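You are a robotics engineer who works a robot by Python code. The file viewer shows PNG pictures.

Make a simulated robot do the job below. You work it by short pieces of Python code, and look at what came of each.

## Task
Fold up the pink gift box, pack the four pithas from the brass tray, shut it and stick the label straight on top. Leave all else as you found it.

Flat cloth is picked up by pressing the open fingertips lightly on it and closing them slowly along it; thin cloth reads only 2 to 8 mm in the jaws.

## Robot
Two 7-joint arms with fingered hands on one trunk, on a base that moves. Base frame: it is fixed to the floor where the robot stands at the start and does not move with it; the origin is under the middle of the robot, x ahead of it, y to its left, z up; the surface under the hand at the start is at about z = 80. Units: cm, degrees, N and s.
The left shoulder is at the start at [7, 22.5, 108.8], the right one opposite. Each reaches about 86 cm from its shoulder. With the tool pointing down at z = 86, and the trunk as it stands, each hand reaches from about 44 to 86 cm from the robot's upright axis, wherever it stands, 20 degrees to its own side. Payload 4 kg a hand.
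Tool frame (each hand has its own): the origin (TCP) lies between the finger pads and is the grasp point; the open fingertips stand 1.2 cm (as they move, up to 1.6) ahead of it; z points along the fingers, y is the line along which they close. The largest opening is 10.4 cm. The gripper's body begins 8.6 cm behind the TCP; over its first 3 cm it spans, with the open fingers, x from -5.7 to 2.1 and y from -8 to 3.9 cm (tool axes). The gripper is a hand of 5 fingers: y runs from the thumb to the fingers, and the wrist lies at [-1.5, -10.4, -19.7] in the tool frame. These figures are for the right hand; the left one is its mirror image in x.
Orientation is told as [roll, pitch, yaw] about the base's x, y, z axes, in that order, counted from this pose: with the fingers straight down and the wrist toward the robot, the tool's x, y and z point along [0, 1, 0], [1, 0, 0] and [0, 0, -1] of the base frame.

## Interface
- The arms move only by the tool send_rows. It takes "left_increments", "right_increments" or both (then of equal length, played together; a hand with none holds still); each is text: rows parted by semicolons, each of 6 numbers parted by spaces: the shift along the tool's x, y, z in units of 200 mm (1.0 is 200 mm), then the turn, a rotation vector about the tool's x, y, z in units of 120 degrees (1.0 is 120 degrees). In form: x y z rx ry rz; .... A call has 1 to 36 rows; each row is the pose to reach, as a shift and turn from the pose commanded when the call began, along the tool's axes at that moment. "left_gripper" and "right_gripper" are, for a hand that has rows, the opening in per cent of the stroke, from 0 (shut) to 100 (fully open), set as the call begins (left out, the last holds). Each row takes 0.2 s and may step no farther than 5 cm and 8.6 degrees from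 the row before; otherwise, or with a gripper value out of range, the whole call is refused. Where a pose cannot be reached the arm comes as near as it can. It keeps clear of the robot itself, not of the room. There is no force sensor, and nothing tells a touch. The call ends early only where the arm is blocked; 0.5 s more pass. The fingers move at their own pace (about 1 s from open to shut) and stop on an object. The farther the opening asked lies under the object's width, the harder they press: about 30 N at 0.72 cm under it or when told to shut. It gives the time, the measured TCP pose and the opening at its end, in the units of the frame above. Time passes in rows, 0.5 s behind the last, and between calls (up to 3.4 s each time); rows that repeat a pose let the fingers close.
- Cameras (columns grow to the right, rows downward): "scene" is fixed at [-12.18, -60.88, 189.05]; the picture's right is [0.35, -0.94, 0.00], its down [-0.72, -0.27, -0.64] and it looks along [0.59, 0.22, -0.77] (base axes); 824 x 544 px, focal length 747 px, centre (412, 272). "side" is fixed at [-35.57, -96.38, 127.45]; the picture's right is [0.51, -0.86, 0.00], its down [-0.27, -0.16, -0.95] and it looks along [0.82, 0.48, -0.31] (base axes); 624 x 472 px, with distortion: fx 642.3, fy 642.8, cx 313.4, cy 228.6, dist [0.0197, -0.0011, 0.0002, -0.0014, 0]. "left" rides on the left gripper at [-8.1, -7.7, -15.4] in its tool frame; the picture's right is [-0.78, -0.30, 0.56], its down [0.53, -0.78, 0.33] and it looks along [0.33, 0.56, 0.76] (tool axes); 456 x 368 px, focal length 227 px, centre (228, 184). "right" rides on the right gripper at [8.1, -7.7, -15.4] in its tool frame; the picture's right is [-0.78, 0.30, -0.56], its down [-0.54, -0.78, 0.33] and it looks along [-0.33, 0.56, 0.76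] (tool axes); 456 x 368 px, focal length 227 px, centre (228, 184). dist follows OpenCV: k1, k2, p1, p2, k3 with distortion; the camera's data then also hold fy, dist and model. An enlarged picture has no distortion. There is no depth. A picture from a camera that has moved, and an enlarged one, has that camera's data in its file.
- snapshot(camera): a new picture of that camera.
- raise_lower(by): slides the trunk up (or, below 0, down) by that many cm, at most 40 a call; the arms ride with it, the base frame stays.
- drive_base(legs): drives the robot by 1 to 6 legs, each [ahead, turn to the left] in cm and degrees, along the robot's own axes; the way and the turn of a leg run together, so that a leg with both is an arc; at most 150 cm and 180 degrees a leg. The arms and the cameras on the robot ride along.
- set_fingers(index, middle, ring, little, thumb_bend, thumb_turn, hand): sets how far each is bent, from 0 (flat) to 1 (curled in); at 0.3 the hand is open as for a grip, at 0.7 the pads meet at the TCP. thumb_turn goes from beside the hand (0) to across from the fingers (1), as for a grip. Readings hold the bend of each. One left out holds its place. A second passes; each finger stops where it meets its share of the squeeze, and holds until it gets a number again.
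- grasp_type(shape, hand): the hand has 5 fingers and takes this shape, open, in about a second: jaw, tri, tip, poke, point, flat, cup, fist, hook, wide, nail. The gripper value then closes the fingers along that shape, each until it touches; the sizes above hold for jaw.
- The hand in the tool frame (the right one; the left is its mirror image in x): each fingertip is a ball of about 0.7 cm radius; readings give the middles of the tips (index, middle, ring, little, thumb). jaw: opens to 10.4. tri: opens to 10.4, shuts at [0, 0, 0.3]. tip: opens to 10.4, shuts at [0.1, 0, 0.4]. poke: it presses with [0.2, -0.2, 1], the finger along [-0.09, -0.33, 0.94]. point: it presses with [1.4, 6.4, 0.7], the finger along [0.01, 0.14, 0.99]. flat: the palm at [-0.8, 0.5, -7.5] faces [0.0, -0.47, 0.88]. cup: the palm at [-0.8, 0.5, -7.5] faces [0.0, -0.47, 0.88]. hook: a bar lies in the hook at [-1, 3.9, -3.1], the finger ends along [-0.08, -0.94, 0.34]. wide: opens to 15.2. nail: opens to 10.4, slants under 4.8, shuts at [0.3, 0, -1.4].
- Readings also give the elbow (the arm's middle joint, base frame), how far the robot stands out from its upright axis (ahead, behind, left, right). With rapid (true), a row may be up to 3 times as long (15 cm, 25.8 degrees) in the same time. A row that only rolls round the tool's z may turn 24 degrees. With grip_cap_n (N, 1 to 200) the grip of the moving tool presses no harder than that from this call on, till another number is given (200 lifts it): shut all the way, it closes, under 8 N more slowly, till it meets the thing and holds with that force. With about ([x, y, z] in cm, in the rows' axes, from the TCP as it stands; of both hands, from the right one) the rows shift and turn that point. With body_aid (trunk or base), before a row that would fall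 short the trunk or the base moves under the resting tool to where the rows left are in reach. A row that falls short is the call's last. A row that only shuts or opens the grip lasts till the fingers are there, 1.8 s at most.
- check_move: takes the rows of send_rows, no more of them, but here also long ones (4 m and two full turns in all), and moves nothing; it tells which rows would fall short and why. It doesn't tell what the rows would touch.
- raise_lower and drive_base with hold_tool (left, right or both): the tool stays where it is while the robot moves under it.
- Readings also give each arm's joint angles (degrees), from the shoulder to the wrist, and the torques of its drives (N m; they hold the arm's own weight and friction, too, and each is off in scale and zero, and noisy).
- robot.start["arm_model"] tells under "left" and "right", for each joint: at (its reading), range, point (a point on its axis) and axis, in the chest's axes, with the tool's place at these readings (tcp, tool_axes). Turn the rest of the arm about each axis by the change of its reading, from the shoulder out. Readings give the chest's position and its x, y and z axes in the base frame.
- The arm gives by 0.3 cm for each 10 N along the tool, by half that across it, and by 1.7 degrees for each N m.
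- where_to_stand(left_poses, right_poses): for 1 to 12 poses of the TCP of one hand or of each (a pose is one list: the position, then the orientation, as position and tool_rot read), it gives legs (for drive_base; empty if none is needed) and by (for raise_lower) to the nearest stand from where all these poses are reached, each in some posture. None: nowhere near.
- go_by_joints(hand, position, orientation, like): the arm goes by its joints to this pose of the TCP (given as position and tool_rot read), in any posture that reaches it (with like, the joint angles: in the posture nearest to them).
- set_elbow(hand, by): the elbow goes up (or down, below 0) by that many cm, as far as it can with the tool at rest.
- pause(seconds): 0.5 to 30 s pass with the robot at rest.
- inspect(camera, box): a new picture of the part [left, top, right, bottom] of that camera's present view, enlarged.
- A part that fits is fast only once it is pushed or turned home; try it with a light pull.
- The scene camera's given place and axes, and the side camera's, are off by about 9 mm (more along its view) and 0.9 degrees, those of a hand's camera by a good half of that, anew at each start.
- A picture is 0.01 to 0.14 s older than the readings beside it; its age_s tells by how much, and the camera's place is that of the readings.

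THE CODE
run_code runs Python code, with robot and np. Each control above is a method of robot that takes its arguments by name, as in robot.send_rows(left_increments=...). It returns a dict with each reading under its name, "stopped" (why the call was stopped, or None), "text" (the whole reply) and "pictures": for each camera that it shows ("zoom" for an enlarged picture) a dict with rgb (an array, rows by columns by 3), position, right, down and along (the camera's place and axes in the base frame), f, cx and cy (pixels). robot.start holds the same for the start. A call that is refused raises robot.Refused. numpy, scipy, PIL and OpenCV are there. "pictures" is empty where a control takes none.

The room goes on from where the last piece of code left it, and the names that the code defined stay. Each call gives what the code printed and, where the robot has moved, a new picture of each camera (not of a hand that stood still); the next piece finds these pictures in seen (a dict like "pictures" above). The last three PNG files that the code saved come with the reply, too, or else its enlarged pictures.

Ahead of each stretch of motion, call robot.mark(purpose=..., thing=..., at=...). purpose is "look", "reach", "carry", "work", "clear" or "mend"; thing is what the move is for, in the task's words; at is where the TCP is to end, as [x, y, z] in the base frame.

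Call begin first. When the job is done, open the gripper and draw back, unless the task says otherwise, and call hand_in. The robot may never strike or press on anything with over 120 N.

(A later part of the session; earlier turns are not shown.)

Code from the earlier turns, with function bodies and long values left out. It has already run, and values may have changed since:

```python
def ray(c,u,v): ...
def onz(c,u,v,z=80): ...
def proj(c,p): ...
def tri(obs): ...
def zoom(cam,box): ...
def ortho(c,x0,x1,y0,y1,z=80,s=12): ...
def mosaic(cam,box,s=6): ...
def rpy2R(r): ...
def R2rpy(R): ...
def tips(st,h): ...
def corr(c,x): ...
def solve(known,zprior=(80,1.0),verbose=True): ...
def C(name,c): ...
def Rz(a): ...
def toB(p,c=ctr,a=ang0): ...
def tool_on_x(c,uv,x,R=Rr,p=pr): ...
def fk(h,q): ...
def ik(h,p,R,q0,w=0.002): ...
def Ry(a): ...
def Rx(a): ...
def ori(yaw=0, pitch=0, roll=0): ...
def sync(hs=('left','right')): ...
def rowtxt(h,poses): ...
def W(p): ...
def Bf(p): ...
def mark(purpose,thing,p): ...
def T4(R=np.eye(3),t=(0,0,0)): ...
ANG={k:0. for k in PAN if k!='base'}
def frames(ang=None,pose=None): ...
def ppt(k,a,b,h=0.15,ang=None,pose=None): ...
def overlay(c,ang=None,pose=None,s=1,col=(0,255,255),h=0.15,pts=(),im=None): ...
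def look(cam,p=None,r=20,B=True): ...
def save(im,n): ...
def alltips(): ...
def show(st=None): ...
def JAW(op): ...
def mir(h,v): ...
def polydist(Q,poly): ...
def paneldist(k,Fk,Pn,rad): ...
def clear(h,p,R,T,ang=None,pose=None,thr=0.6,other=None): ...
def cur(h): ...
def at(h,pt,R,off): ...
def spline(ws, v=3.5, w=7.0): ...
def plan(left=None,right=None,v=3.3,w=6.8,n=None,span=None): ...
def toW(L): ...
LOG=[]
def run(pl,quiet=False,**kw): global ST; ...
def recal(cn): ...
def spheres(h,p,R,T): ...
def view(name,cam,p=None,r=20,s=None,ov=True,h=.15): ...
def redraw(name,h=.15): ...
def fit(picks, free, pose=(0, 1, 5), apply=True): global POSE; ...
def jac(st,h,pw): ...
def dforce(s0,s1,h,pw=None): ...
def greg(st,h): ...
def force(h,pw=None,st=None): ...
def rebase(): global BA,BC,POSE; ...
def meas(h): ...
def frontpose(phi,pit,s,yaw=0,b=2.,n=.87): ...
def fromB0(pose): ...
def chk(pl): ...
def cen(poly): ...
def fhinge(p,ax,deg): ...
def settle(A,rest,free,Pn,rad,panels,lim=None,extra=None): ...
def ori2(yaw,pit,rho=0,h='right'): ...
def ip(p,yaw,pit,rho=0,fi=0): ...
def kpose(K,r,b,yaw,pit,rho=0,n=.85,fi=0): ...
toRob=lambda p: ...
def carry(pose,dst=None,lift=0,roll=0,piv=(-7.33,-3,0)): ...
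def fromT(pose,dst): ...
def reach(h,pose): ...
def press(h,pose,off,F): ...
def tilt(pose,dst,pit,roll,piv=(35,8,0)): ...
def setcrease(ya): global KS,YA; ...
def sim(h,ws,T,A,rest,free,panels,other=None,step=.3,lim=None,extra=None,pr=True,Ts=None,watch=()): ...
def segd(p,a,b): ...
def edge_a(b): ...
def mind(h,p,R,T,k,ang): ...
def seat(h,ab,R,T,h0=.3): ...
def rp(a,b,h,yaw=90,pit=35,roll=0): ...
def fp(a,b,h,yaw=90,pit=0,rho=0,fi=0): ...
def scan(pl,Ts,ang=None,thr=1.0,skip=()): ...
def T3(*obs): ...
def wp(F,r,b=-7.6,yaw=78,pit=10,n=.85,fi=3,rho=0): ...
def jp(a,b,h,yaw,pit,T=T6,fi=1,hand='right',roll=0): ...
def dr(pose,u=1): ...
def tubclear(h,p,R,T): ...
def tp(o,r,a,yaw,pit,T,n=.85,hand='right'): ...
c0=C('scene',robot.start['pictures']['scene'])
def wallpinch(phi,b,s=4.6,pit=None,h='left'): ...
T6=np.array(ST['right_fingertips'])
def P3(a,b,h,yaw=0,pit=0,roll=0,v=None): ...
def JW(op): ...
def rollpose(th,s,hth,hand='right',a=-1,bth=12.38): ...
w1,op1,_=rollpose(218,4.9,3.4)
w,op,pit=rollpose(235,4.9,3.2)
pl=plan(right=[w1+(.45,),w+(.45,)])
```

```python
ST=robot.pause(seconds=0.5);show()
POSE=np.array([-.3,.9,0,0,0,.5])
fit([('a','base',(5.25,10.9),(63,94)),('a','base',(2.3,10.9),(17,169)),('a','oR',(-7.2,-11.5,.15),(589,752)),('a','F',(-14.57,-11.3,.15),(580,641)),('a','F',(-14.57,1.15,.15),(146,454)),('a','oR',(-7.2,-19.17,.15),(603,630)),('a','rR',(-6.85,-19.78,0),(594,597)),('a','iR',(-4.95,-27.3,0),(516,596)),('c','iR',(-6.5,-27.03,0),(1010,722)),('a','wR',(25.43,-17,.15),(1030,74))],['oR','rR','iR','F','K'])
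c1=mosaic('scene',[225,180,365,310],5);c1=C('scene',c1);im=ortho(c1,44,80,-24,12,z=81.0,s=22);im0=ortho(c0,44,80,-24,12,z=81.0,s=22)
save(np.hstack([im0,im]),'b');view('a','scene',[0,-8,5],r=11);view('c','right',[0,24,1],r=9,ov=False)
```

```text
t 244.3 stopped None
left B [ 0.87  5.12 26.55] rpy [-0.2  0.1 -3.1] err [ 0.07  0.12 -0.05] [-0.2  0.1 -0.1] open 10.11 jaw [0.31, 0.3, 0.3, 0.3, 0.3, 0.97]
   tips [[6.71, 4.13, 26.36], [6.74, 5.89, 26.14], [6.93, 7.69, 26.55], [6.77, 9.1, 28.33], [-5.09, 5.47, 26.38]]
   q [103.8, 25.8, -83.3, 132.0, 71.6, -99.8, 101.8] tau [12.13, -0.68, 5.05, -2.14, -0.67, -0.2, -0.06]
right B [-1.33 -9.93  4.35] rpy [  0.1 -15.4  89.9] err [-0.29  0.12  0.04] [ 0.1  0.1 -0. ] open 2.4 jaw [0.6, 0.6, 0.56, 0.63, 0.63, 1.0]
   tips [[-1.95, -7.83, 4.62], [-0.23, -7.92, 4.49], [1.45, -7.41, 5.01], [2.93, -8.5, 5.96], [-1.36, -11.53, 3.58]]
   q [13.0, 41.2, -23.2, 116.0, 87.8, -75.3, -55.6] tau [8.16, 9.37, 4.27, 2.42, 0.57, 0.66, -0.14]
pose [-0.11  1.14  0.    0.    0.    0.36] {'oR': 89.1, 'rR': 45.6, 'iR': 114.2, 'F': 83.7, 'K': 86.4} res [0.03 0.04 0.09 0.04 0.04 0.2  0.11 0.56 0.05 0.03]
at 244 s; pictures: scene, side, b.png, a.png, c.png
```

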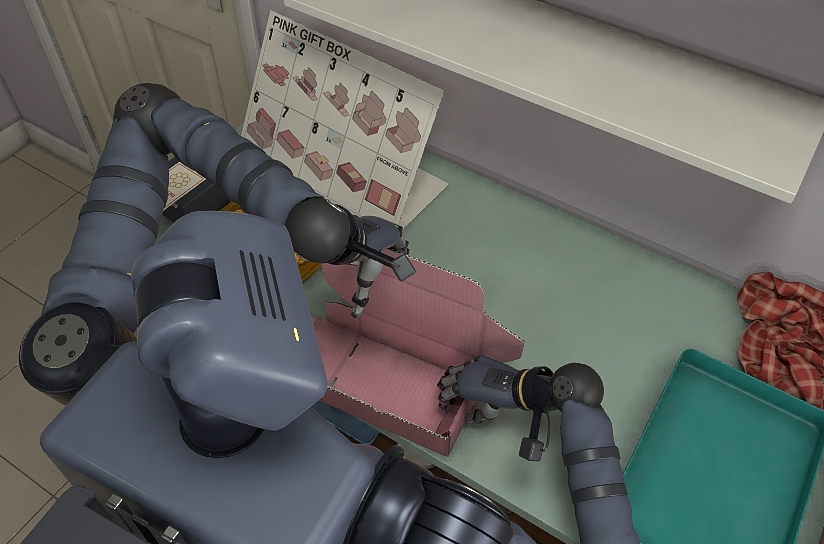

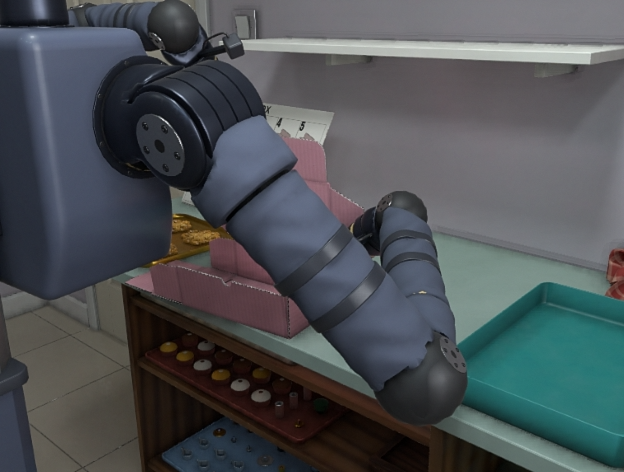

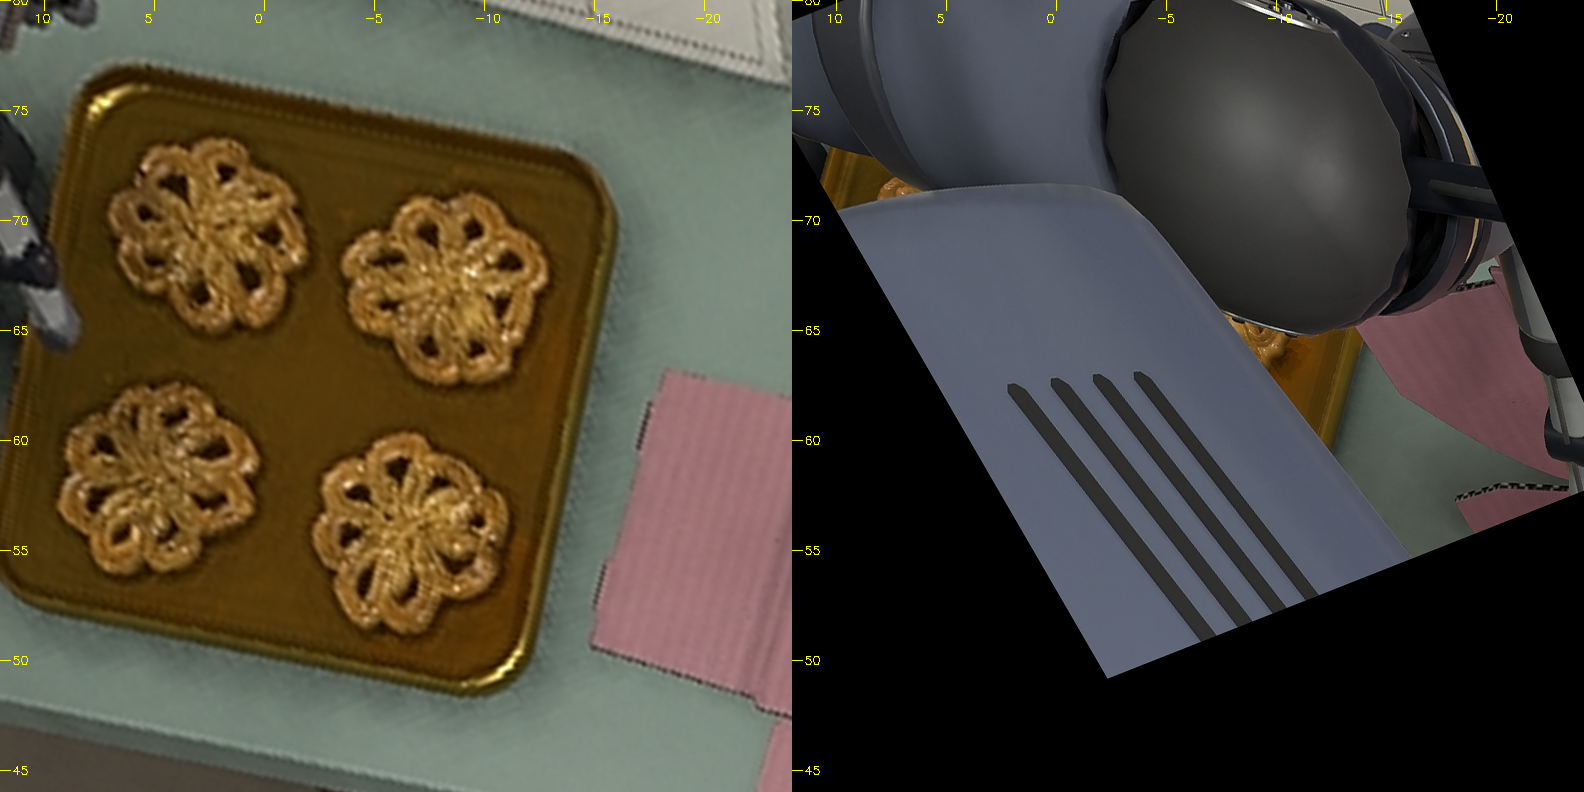

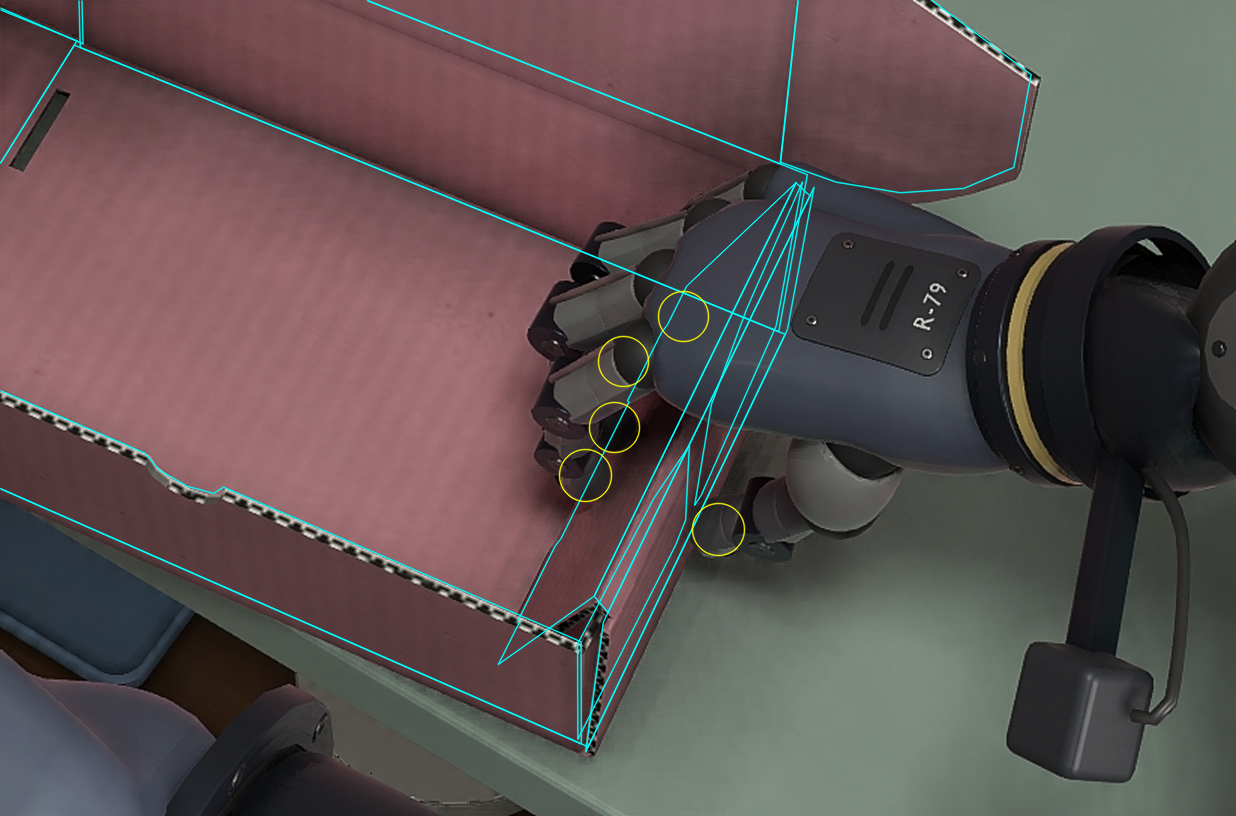

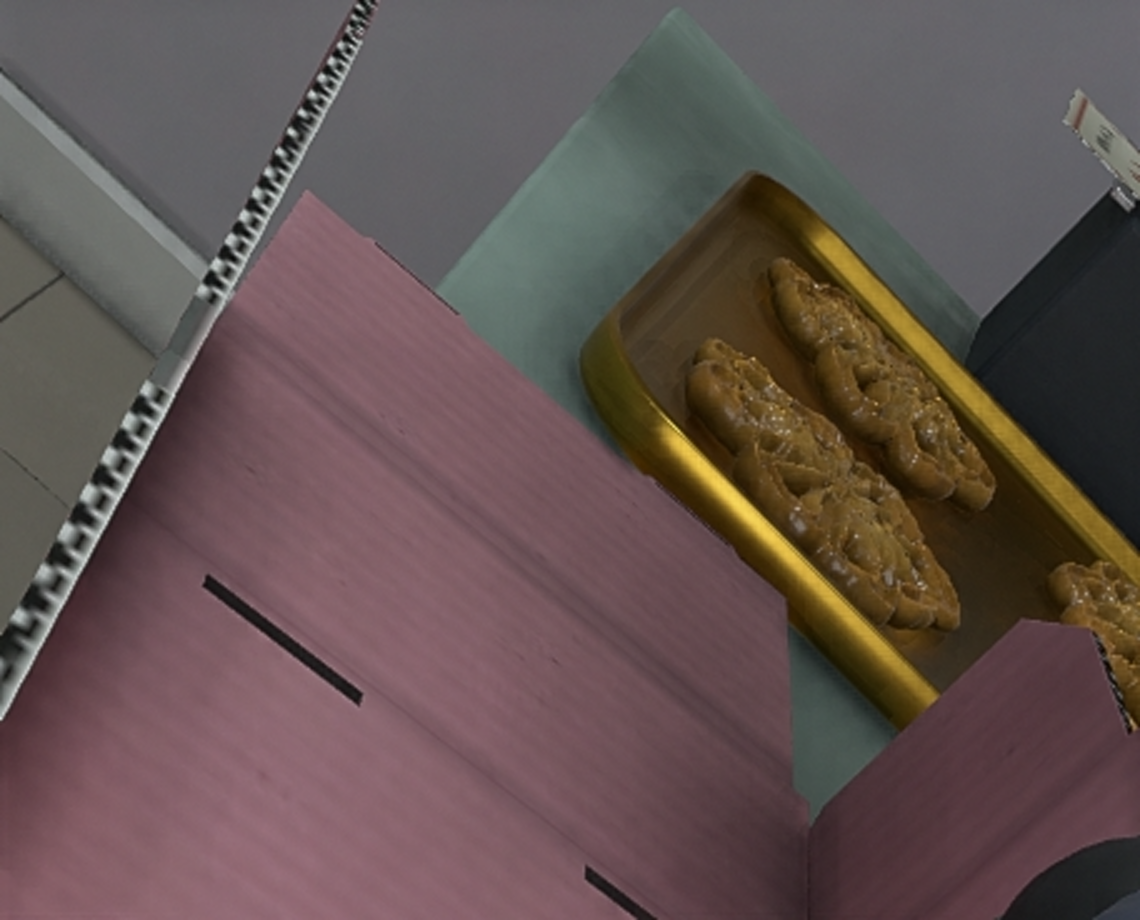

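```python
pl=plan(right=[P3(-1.0,-10.7,4.1,90,9,0,.45),P3(-1.0,-11.5,3.8,90,2,0,.45)])
if chk(pl):
    mark('work','right inner wall of the pink gift box',pl['right'][-1][0]);run(pl,right_gripper=0,grip_cap_n=20)
    ST=robot.pause(seconds=1.0);show()
    POSE=np.array([-.1,-.3,0,0,0,.3]);ANG.update(oR=90,rR=85,iR=95);view('a','scene',[0,-8,5],r=11);view('c','left',[0,-10,3],r=9,ov=False);view('b','right')
```

```text
5 rows: ok
t 245.8 stopped None
left B [ 0.87  5.11 26.55] rpy [-0.2  0.1 -3.1] err [ 0.07  0.11 -0.05] [-0.2  0.1 -0.1] open 10.11 jaw [0.31, 0.3, 0.3, 0.3, 0.3, 0.97]
   tips [[6.71, 4.12, 26.36], [6.74, 5.88, 26.14], [6.93, 7.68, 26.55], [6.77, 9.09, 28.33], [-5.09, 5.46, 26.38]]
   q [103.8, 25.8, -83.3, 132.0, 71.6, -99.8, 101.8] tau [11.95, -0.43, 5.25, -2.22, -0.65, -0.19, -0.06]
right B [ -1.16 -11.35   3.93] rpy [ 0.3 -2.2 89.8] err [-0.16  0.15  0.13] [ 0.2  0.3 -0.2] open 1.47 jaw [0.66, 0.66, 0.63, 0.66, 0.66, 1.0]
   tips [[-1.76, -9.97, 3.65], [-0.11, -9.93, 3.76], [1.44, -9.55, 4.11], [3.11, -9.93, 5.3], [-1.24, -11.85, 3.86]]
   q [19.7, 42.0, -29.6, 118.9, 77.7, -81.7, -45.7] tau [8.29, 8.36, 4.27, 1.98, 0.41, 0.5, -0.19]
t 246.8 stopped None
left B [ 0.87  5.11 26.56] rpy [-0.2  0.1 -3.1] err [ 0.07  0.11 -0.04] [-0.2  0.1 -0.1] open 10.13 jaw [0.35, 0.3, 0.3, 0.3, 0.3, 0.97]
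   tips [[6.18, 4.19, 26.17], [6.74, 5.88, 26.15], [6.93, 7.68, 26.56], [6.77, 9.09, 28.34], [-5.09, 5.46, 26.39]]
   q [103.8, 25.8, -83.3, 132.0, 71.6, -99.8, 101.8] tau [12.53, -0.52, 5.1, -2.17, -0.62, -0.2, -0.05]
right B [ -1.18 -11.33   3.92] rpy [ 0.3 -2.2 89.9] err [-0.18  0.17  0.12] [ 0.2  0.3 -0.1] open 1.45 jaw [0.67, 0.66, 0.65, 0.66, 0.66, 1.0]
   tips [[-1.7, -9.94, 3.72], [-0.11, -9.89, 3.74], [1.5, -9.77, 4.1], [3.03, -9.86, 5.23], [-1.26, -11.83, 3.85]]
   q [19.7, 42.0, -29.6, 118.8, 77.7, -81.6, -45.7] tau [8.42, 8.68, 4.09, 1.99, 0.38, 0.52, -0.15]
at 247 s; pictures: scene, right, side, a.png, c.png, b.png
```

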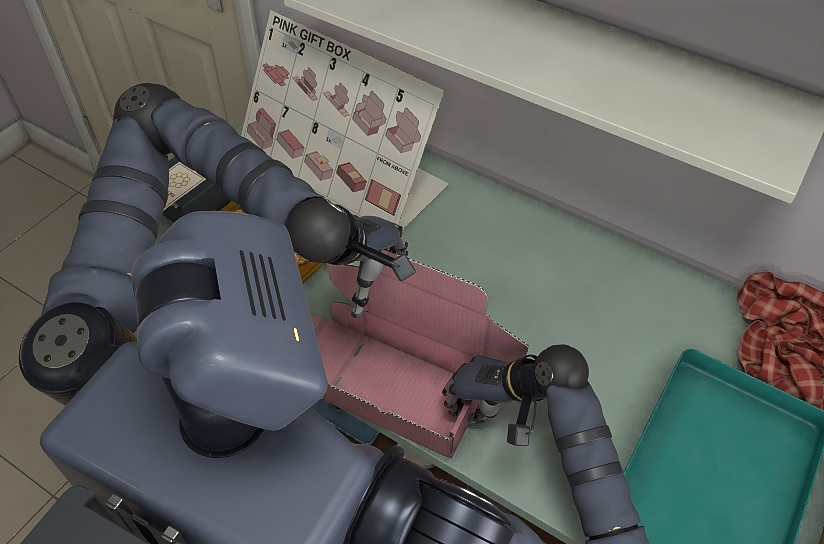

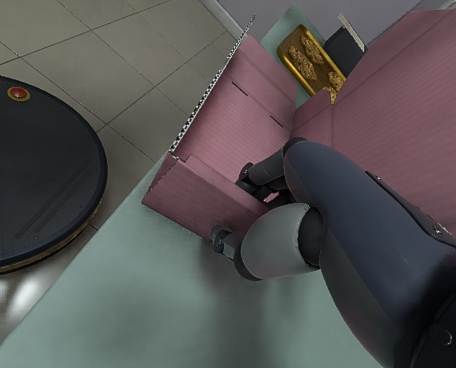

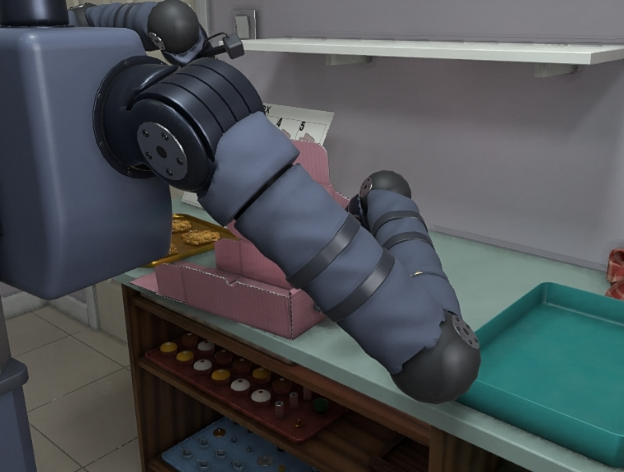

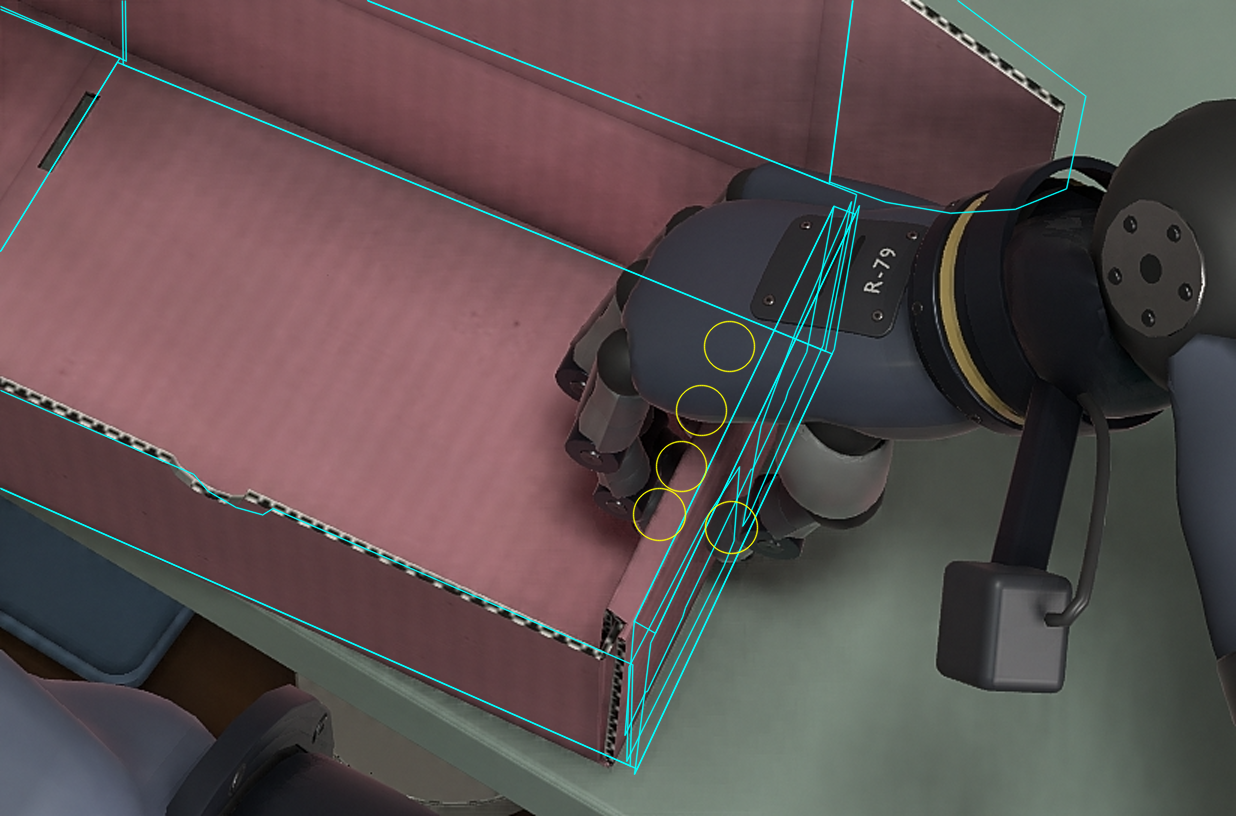

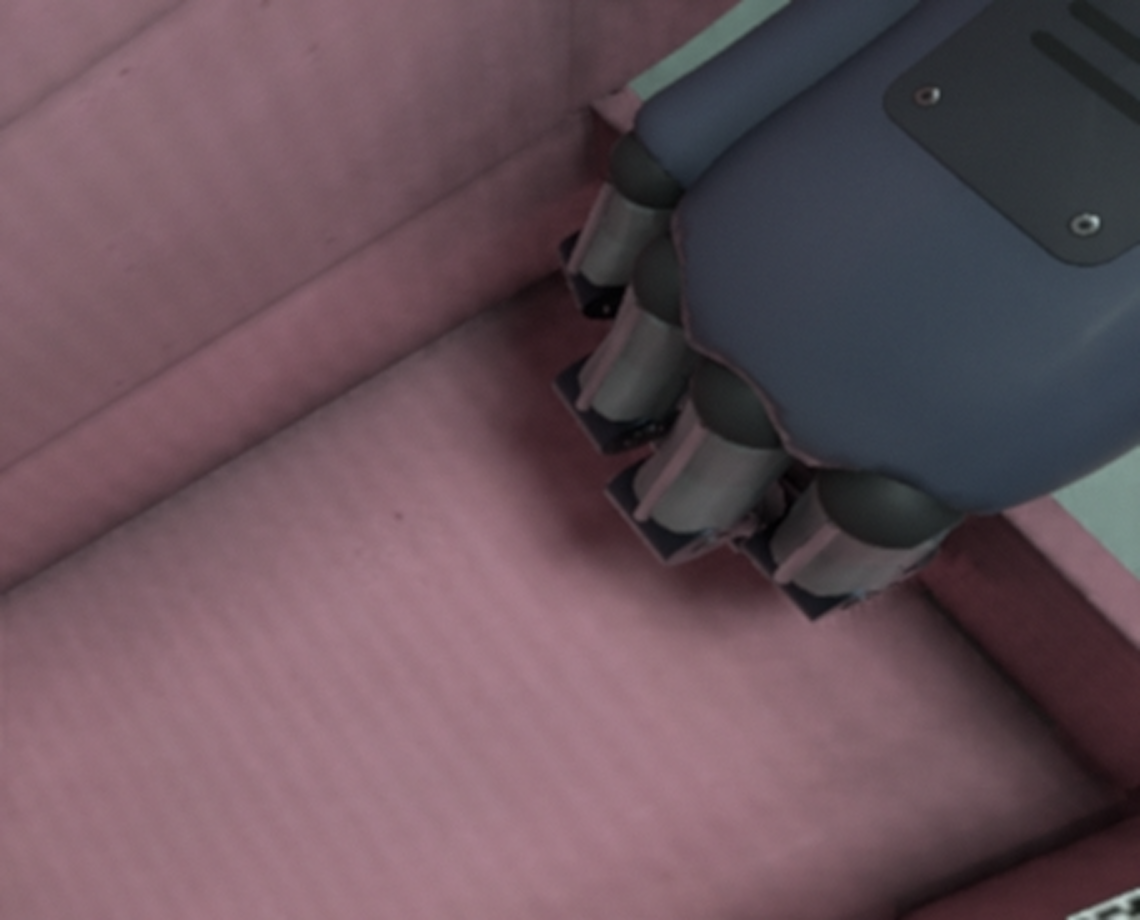

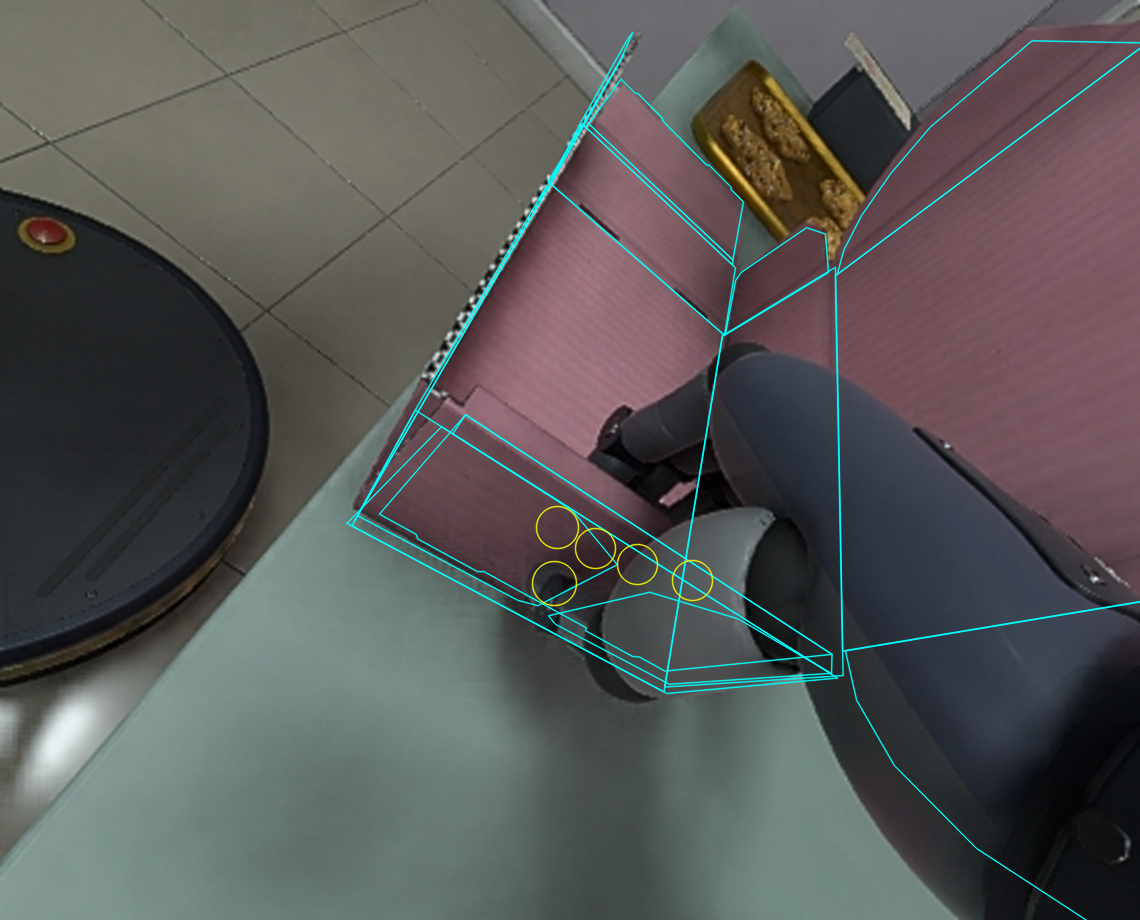

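```python
print([ (l['time_s'],k,v) for l in LOG[-3:] for k,v in l.items() if k not in LOG[0]]);print(ST['text'][:200])
POSE=np.array([-.1,.3,0,0,0,-.3])
fit([('a','base',(5.25,10.9),(92,95)),('a','base',(2.3,10.9),(45,169)),('a','oR',(-7.2,-11.5,.15),(608,765)),('a','F',(-14.57,-11.3,.15),(601,654)),('a','F',(-14.57,1.15,.15),(172,459)),('a','oR',(-7.2,-19.17,.15),(621,640)),('a','rR',(-6.85,-19.78,0),(609,609)),('a','wR',(25.43,-17,.15),(1062,107))],['oR','rR','F','K'])
ANG['iR']=180-ANG['rR']
view('a','scene',[-6.8,-10.8,6],r=3,ov=False);view('b','right',[-6.8,-10.8,7.8],r=2,ov=False);view('c','left',[-4,-10.4,0.5],r=4,ov=False)
```

```text
[]
time_s: 246.8
left_position: [47.0, -33.53, 106.35]
left_tool_rot: [-0.2, 0.1, -7.6]
left_opening: 10.13
left_shape: jaw
left_bend: [0.35, 0.3, 0.3, 0.3, 0.3, 0.97]
left_fingertips: [[-0.63, 5.35, 0.3
pose [ 0.    0.35  0.    0.    0.   -0.8 ] {'oR': 89.6, 'rR': 74.3, 'F': 83.9, 'K': 87.4} res [0.13 0.12 0.07 0.04 0.09 0.12 0.01 0.12]
at 247 s; pictures: a.png, b.png, c.png
```

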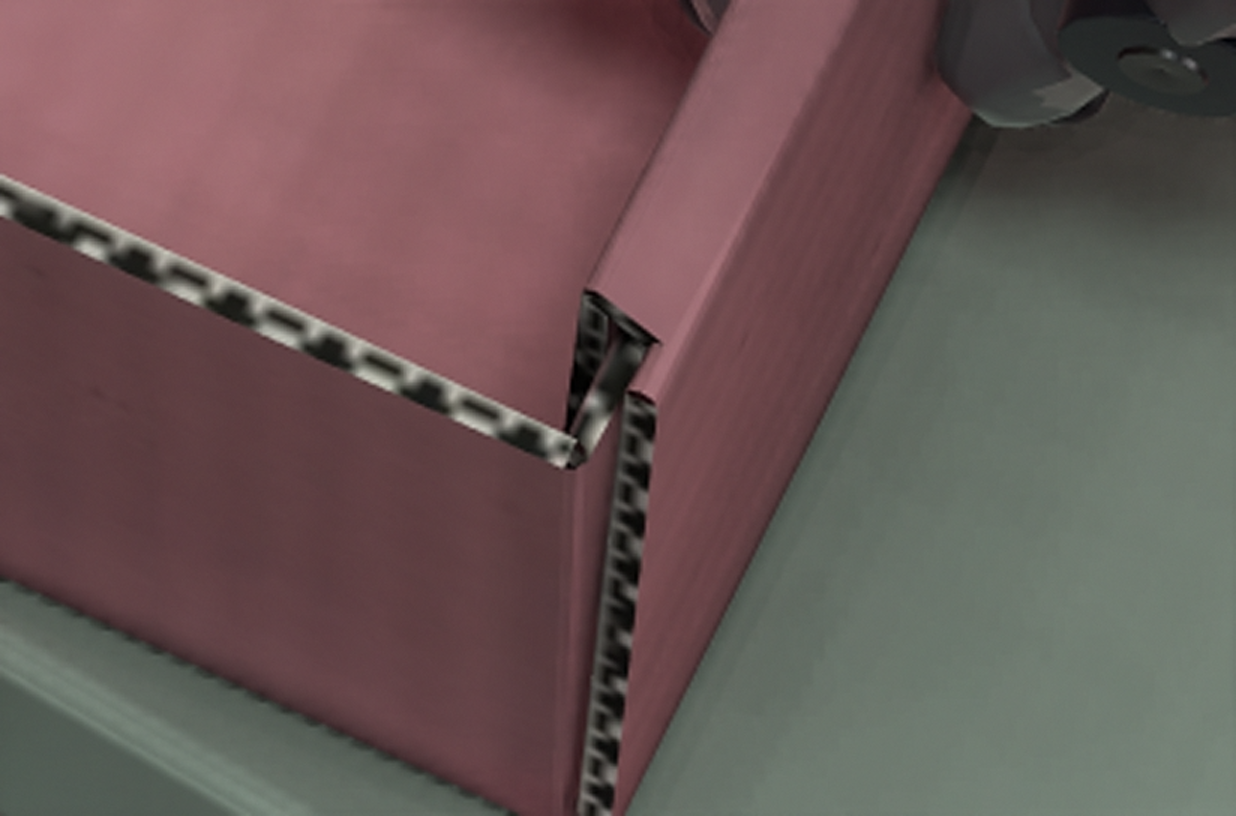

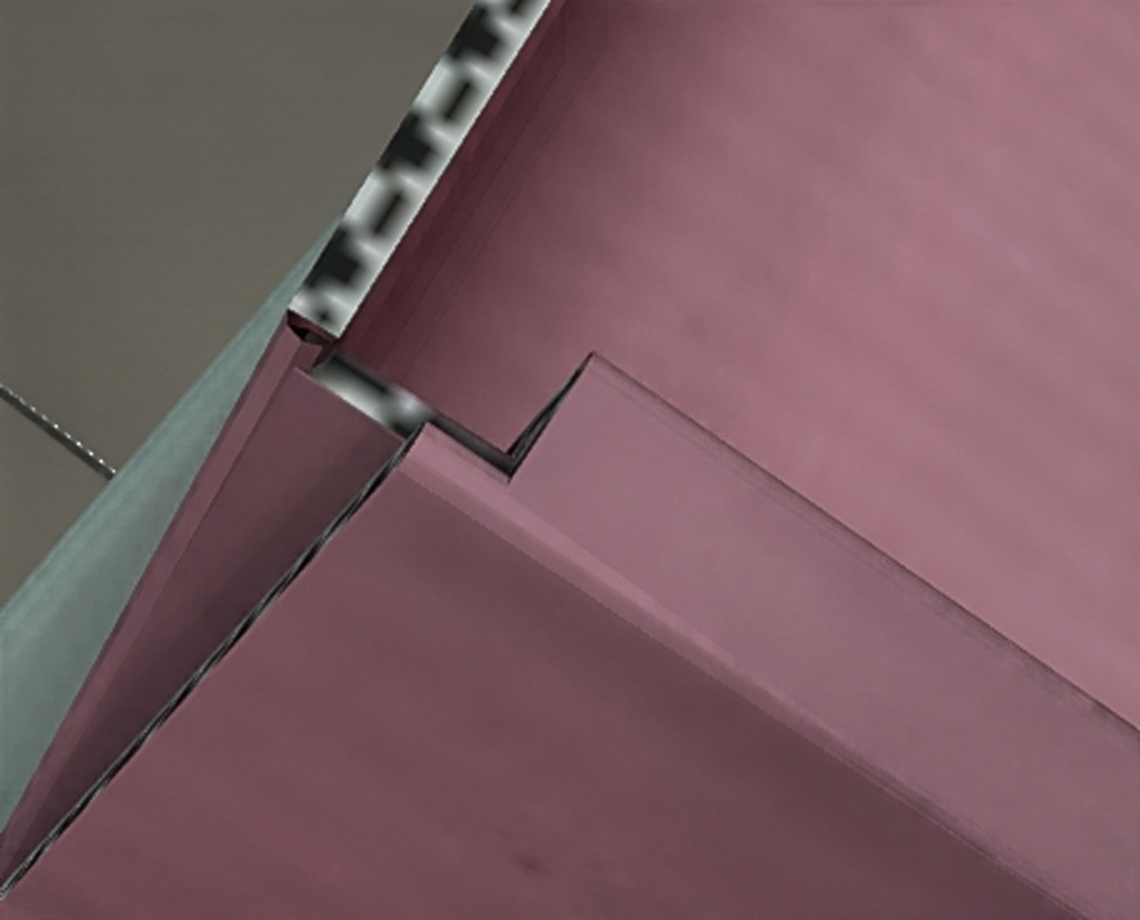

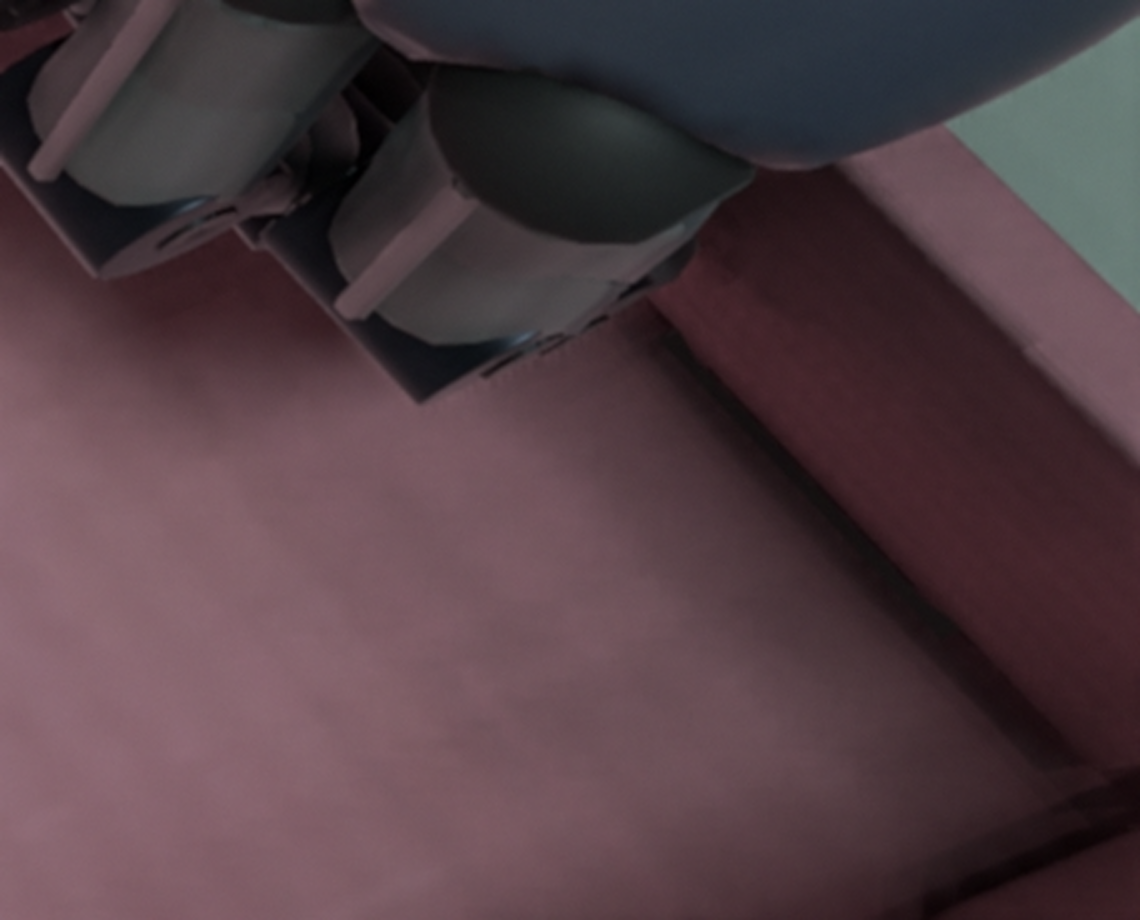

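```python
rebase();p,R=cur('right');th=p+R@np.array([0,-.55,.1]);Q=Rx(-7);R2=Q@R
print(R2rpy(R),R2rpy(R2),(R2@[0,1,0]).round(2))
pl=plan(right=[(th+Q@(p-th)+[0,0,-.75],R2,.3)])
if chk(pl) and (R2@[0,1,0])[2]<0:
    mark('work','right inner wall of the pink gift box',pl['right'][-1][0]);run(pl);print(force('right'))
    view('a','scene',[-6.8,-11.2,6],r=3,ov=False);view('b','right',[-6.8,-11.2,7.8],r=2,ov=False);view('c','left',[-4,-10.7,0.5],r=4,ov=False)
```

```text
box [ 45.76 -38.2   79.79] -5.34
[-6.36110936e-15 -2.00000000e+00  9.08038270e+01] [ 0.09833279  4.99931063 90.80640532] [-0.01  1.   -0.09]
4 rows: ok
t 248.1 stopped None
left B [ 0.63  4.81 26.68] rpy [-0.2  0.1 -2.3] err [-0.1   0.15  0.08] [-0.2  0.1 -0.1] open 10.13 jaw [0.36, 0.3, 0.3, 0.3, 0.3, 0.97]
   tips [[5.63, 4.12, 26.16], [6.49, 5.67, 26.27], [6.65, 7.46, 26.68], [6.47, 8.88, 28.46], [-5.33, 5.07, 26.51]]
   q [103.7, 25.8, -83.3, 132.0, 71.5, -99.8, 101.9] tau [12.53, -0.53, 5.3, -2.3, -0.58, -0.2, -0.08]
right B [ -1.07 -11.77   3.72] rpy [-0.3  4.6 90.7] err [-0.24  0.08  0.74] [ 0.4 -0.4 -0. ] open 1.42 jaw [0.67, 0.67, 0.66, 0.67, 0.67, 1.0]
   tips [[-1.56, -10.51, 3.44], [-0.02, -10.53, 3.46], [1.7, -10.38, 3.68], [3.05, -10.29, 4.81], [-1.02, -12.4, 3.68]]
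   q [23.7, 40.5, -34.1, 120.0, 71.5, -85.9, -40.6] tau [5.16, 9.91, 1.53, -0.2, -0.51, -0.44, -0.32]
(array([  0. ,  -2.3, -12. ]), array([ 0.09,  3.01, -0.04, -0.59,  0.18,  0.06, -0.16]))
at 248 s; pictures: scene, right, side, a.png, b.png, c.png
```

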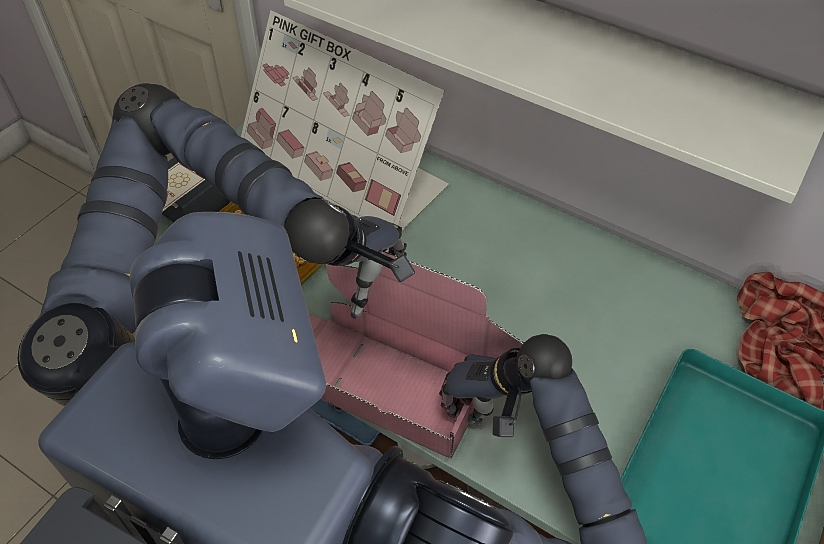

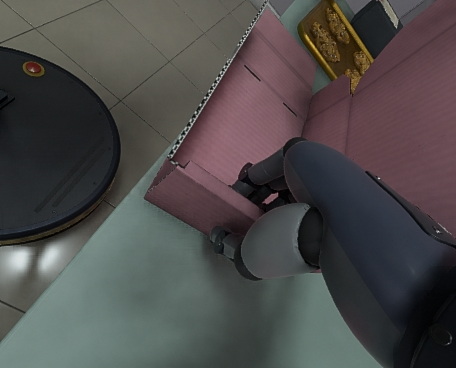

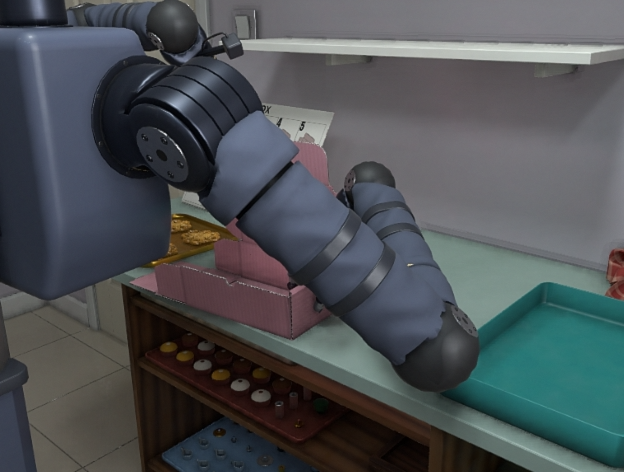

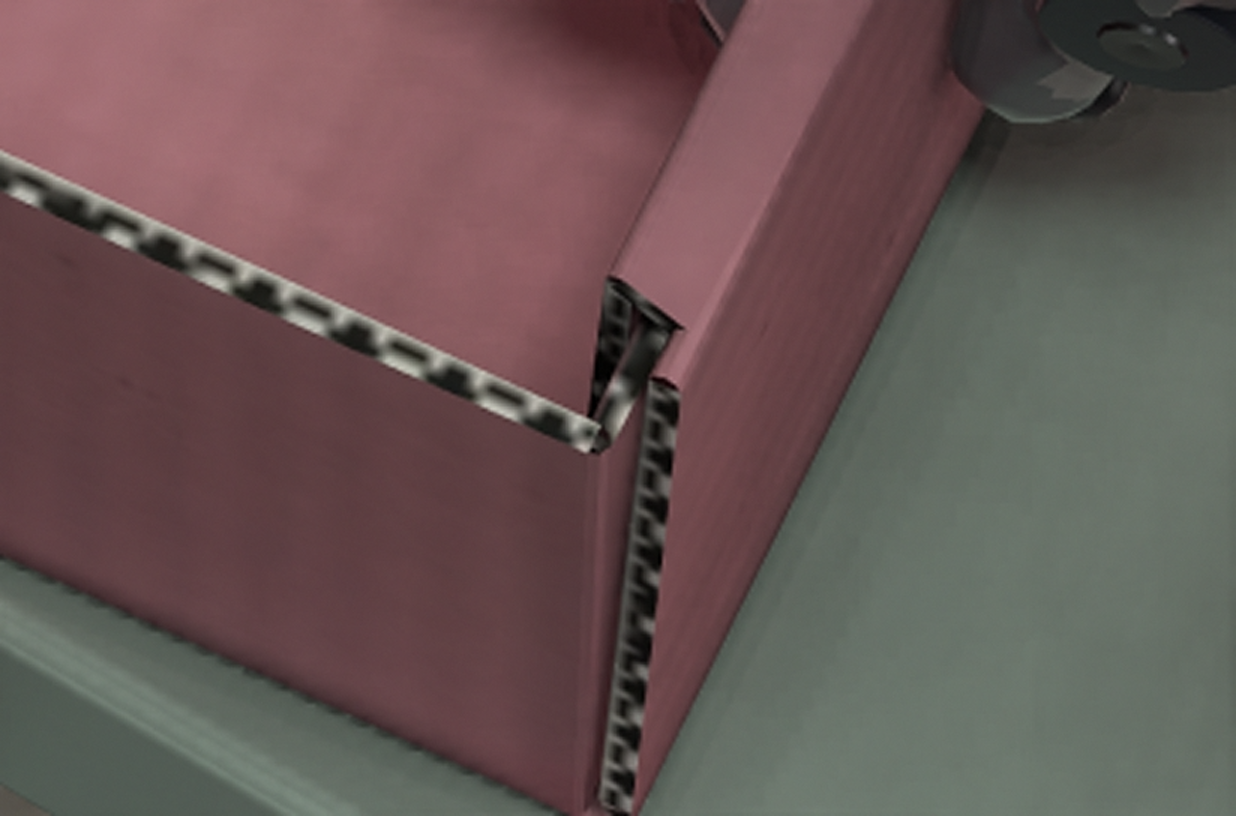

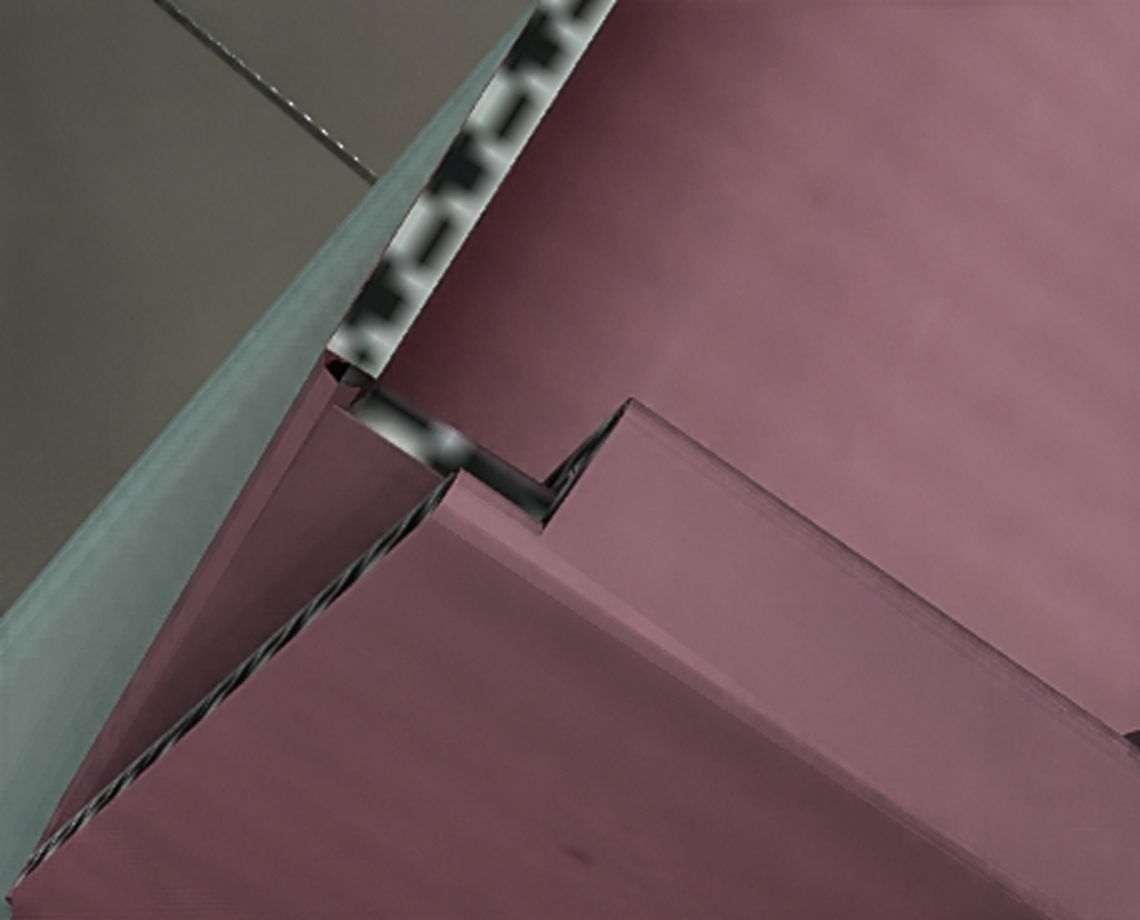

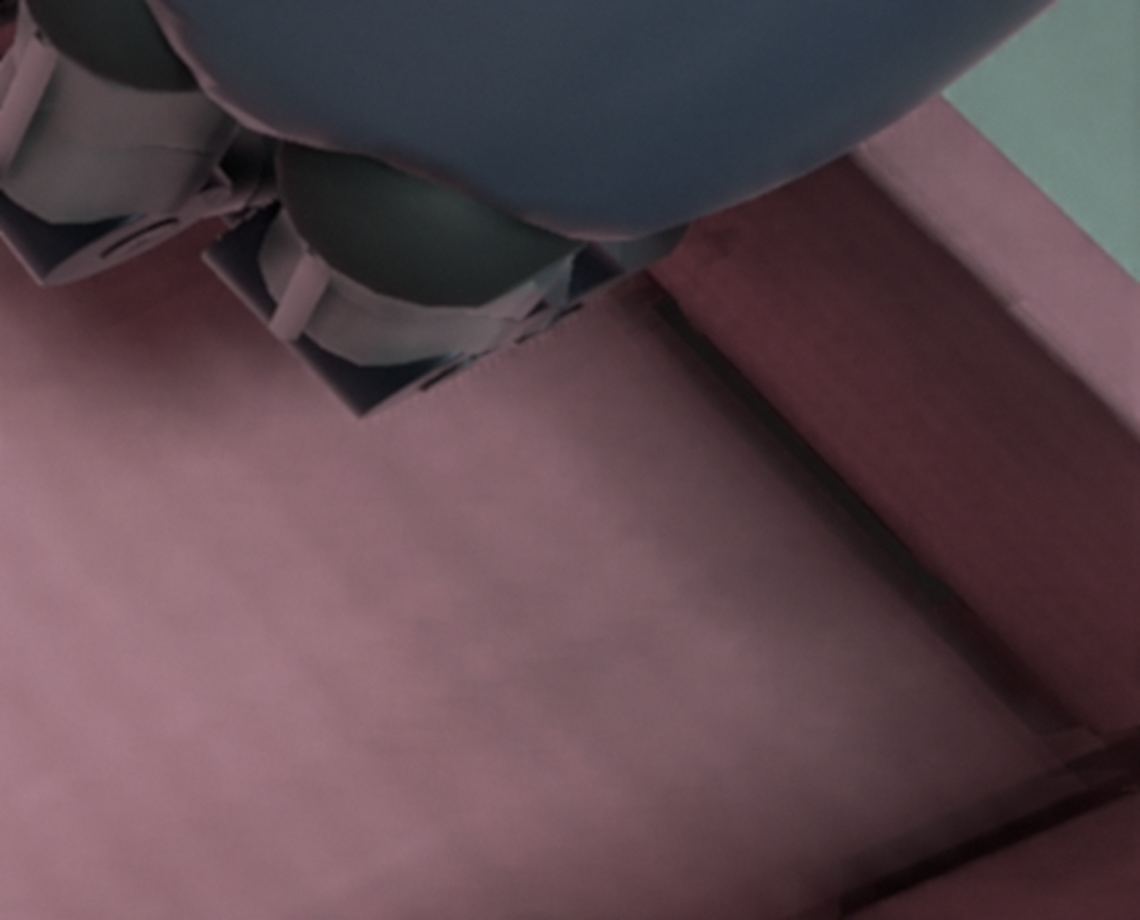

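```python
import inspect as _i
show()
view('s1','scene',[0,-2,4],22,ov=False)
view('l1','left',None,ov=False)
view('r1','right',None,ov=False)
```

```text
t 248.1 stopped None
left B [ 0.63  4.81 26.68] rpy [-0.2  0.1 -2.3] err [-0.1   0.15  0.08] [-0.2  0.1 -0.1] open 10.13 jaw [0.36, 0.3, 0.3, 0.3, 0.3, 0.97]
   tips [[5.63, 4.12, 26.16], [6.49, 5.67, 26.27], [6.65, 7.46, 26.68], [6.47, 8.88, 28.46], [-5.33, 5.07, 26.51]]
   q [103.7, 25.8, -83.3, 132.0, 71.5, -99.8, 101.9] tau [12.53, -0.53, 5.3, -2.3, -0.58, -0.2, -0.08]
right B [ -1.07 -11.77   3.72] rpy [-0.3  4.6 90.7] err [-0.24  0.08  0.74] [ 0.4 -0.4 -0. ] open 1.42 jaw [0.67, 0.67, 0.66, 0.67, 0.67, 1.0]
   tips [[-1.56, -10.51, 3.44], [-0.02, -10.53, 3.46], [1.7, -10.38, 3.68], [3.05, -10.29, 4.81], [-1.02, -12.4, 3.68]]
   q [23.7, 40.5, -34.1, 120.0, 71.5, -85.9, -40.6] tau [5.16, 9.91, 1.53, -0.2, -0.51, -0.44, -0.32]
at 248 s; pictures: s1.png, l1.png, r1.png
```

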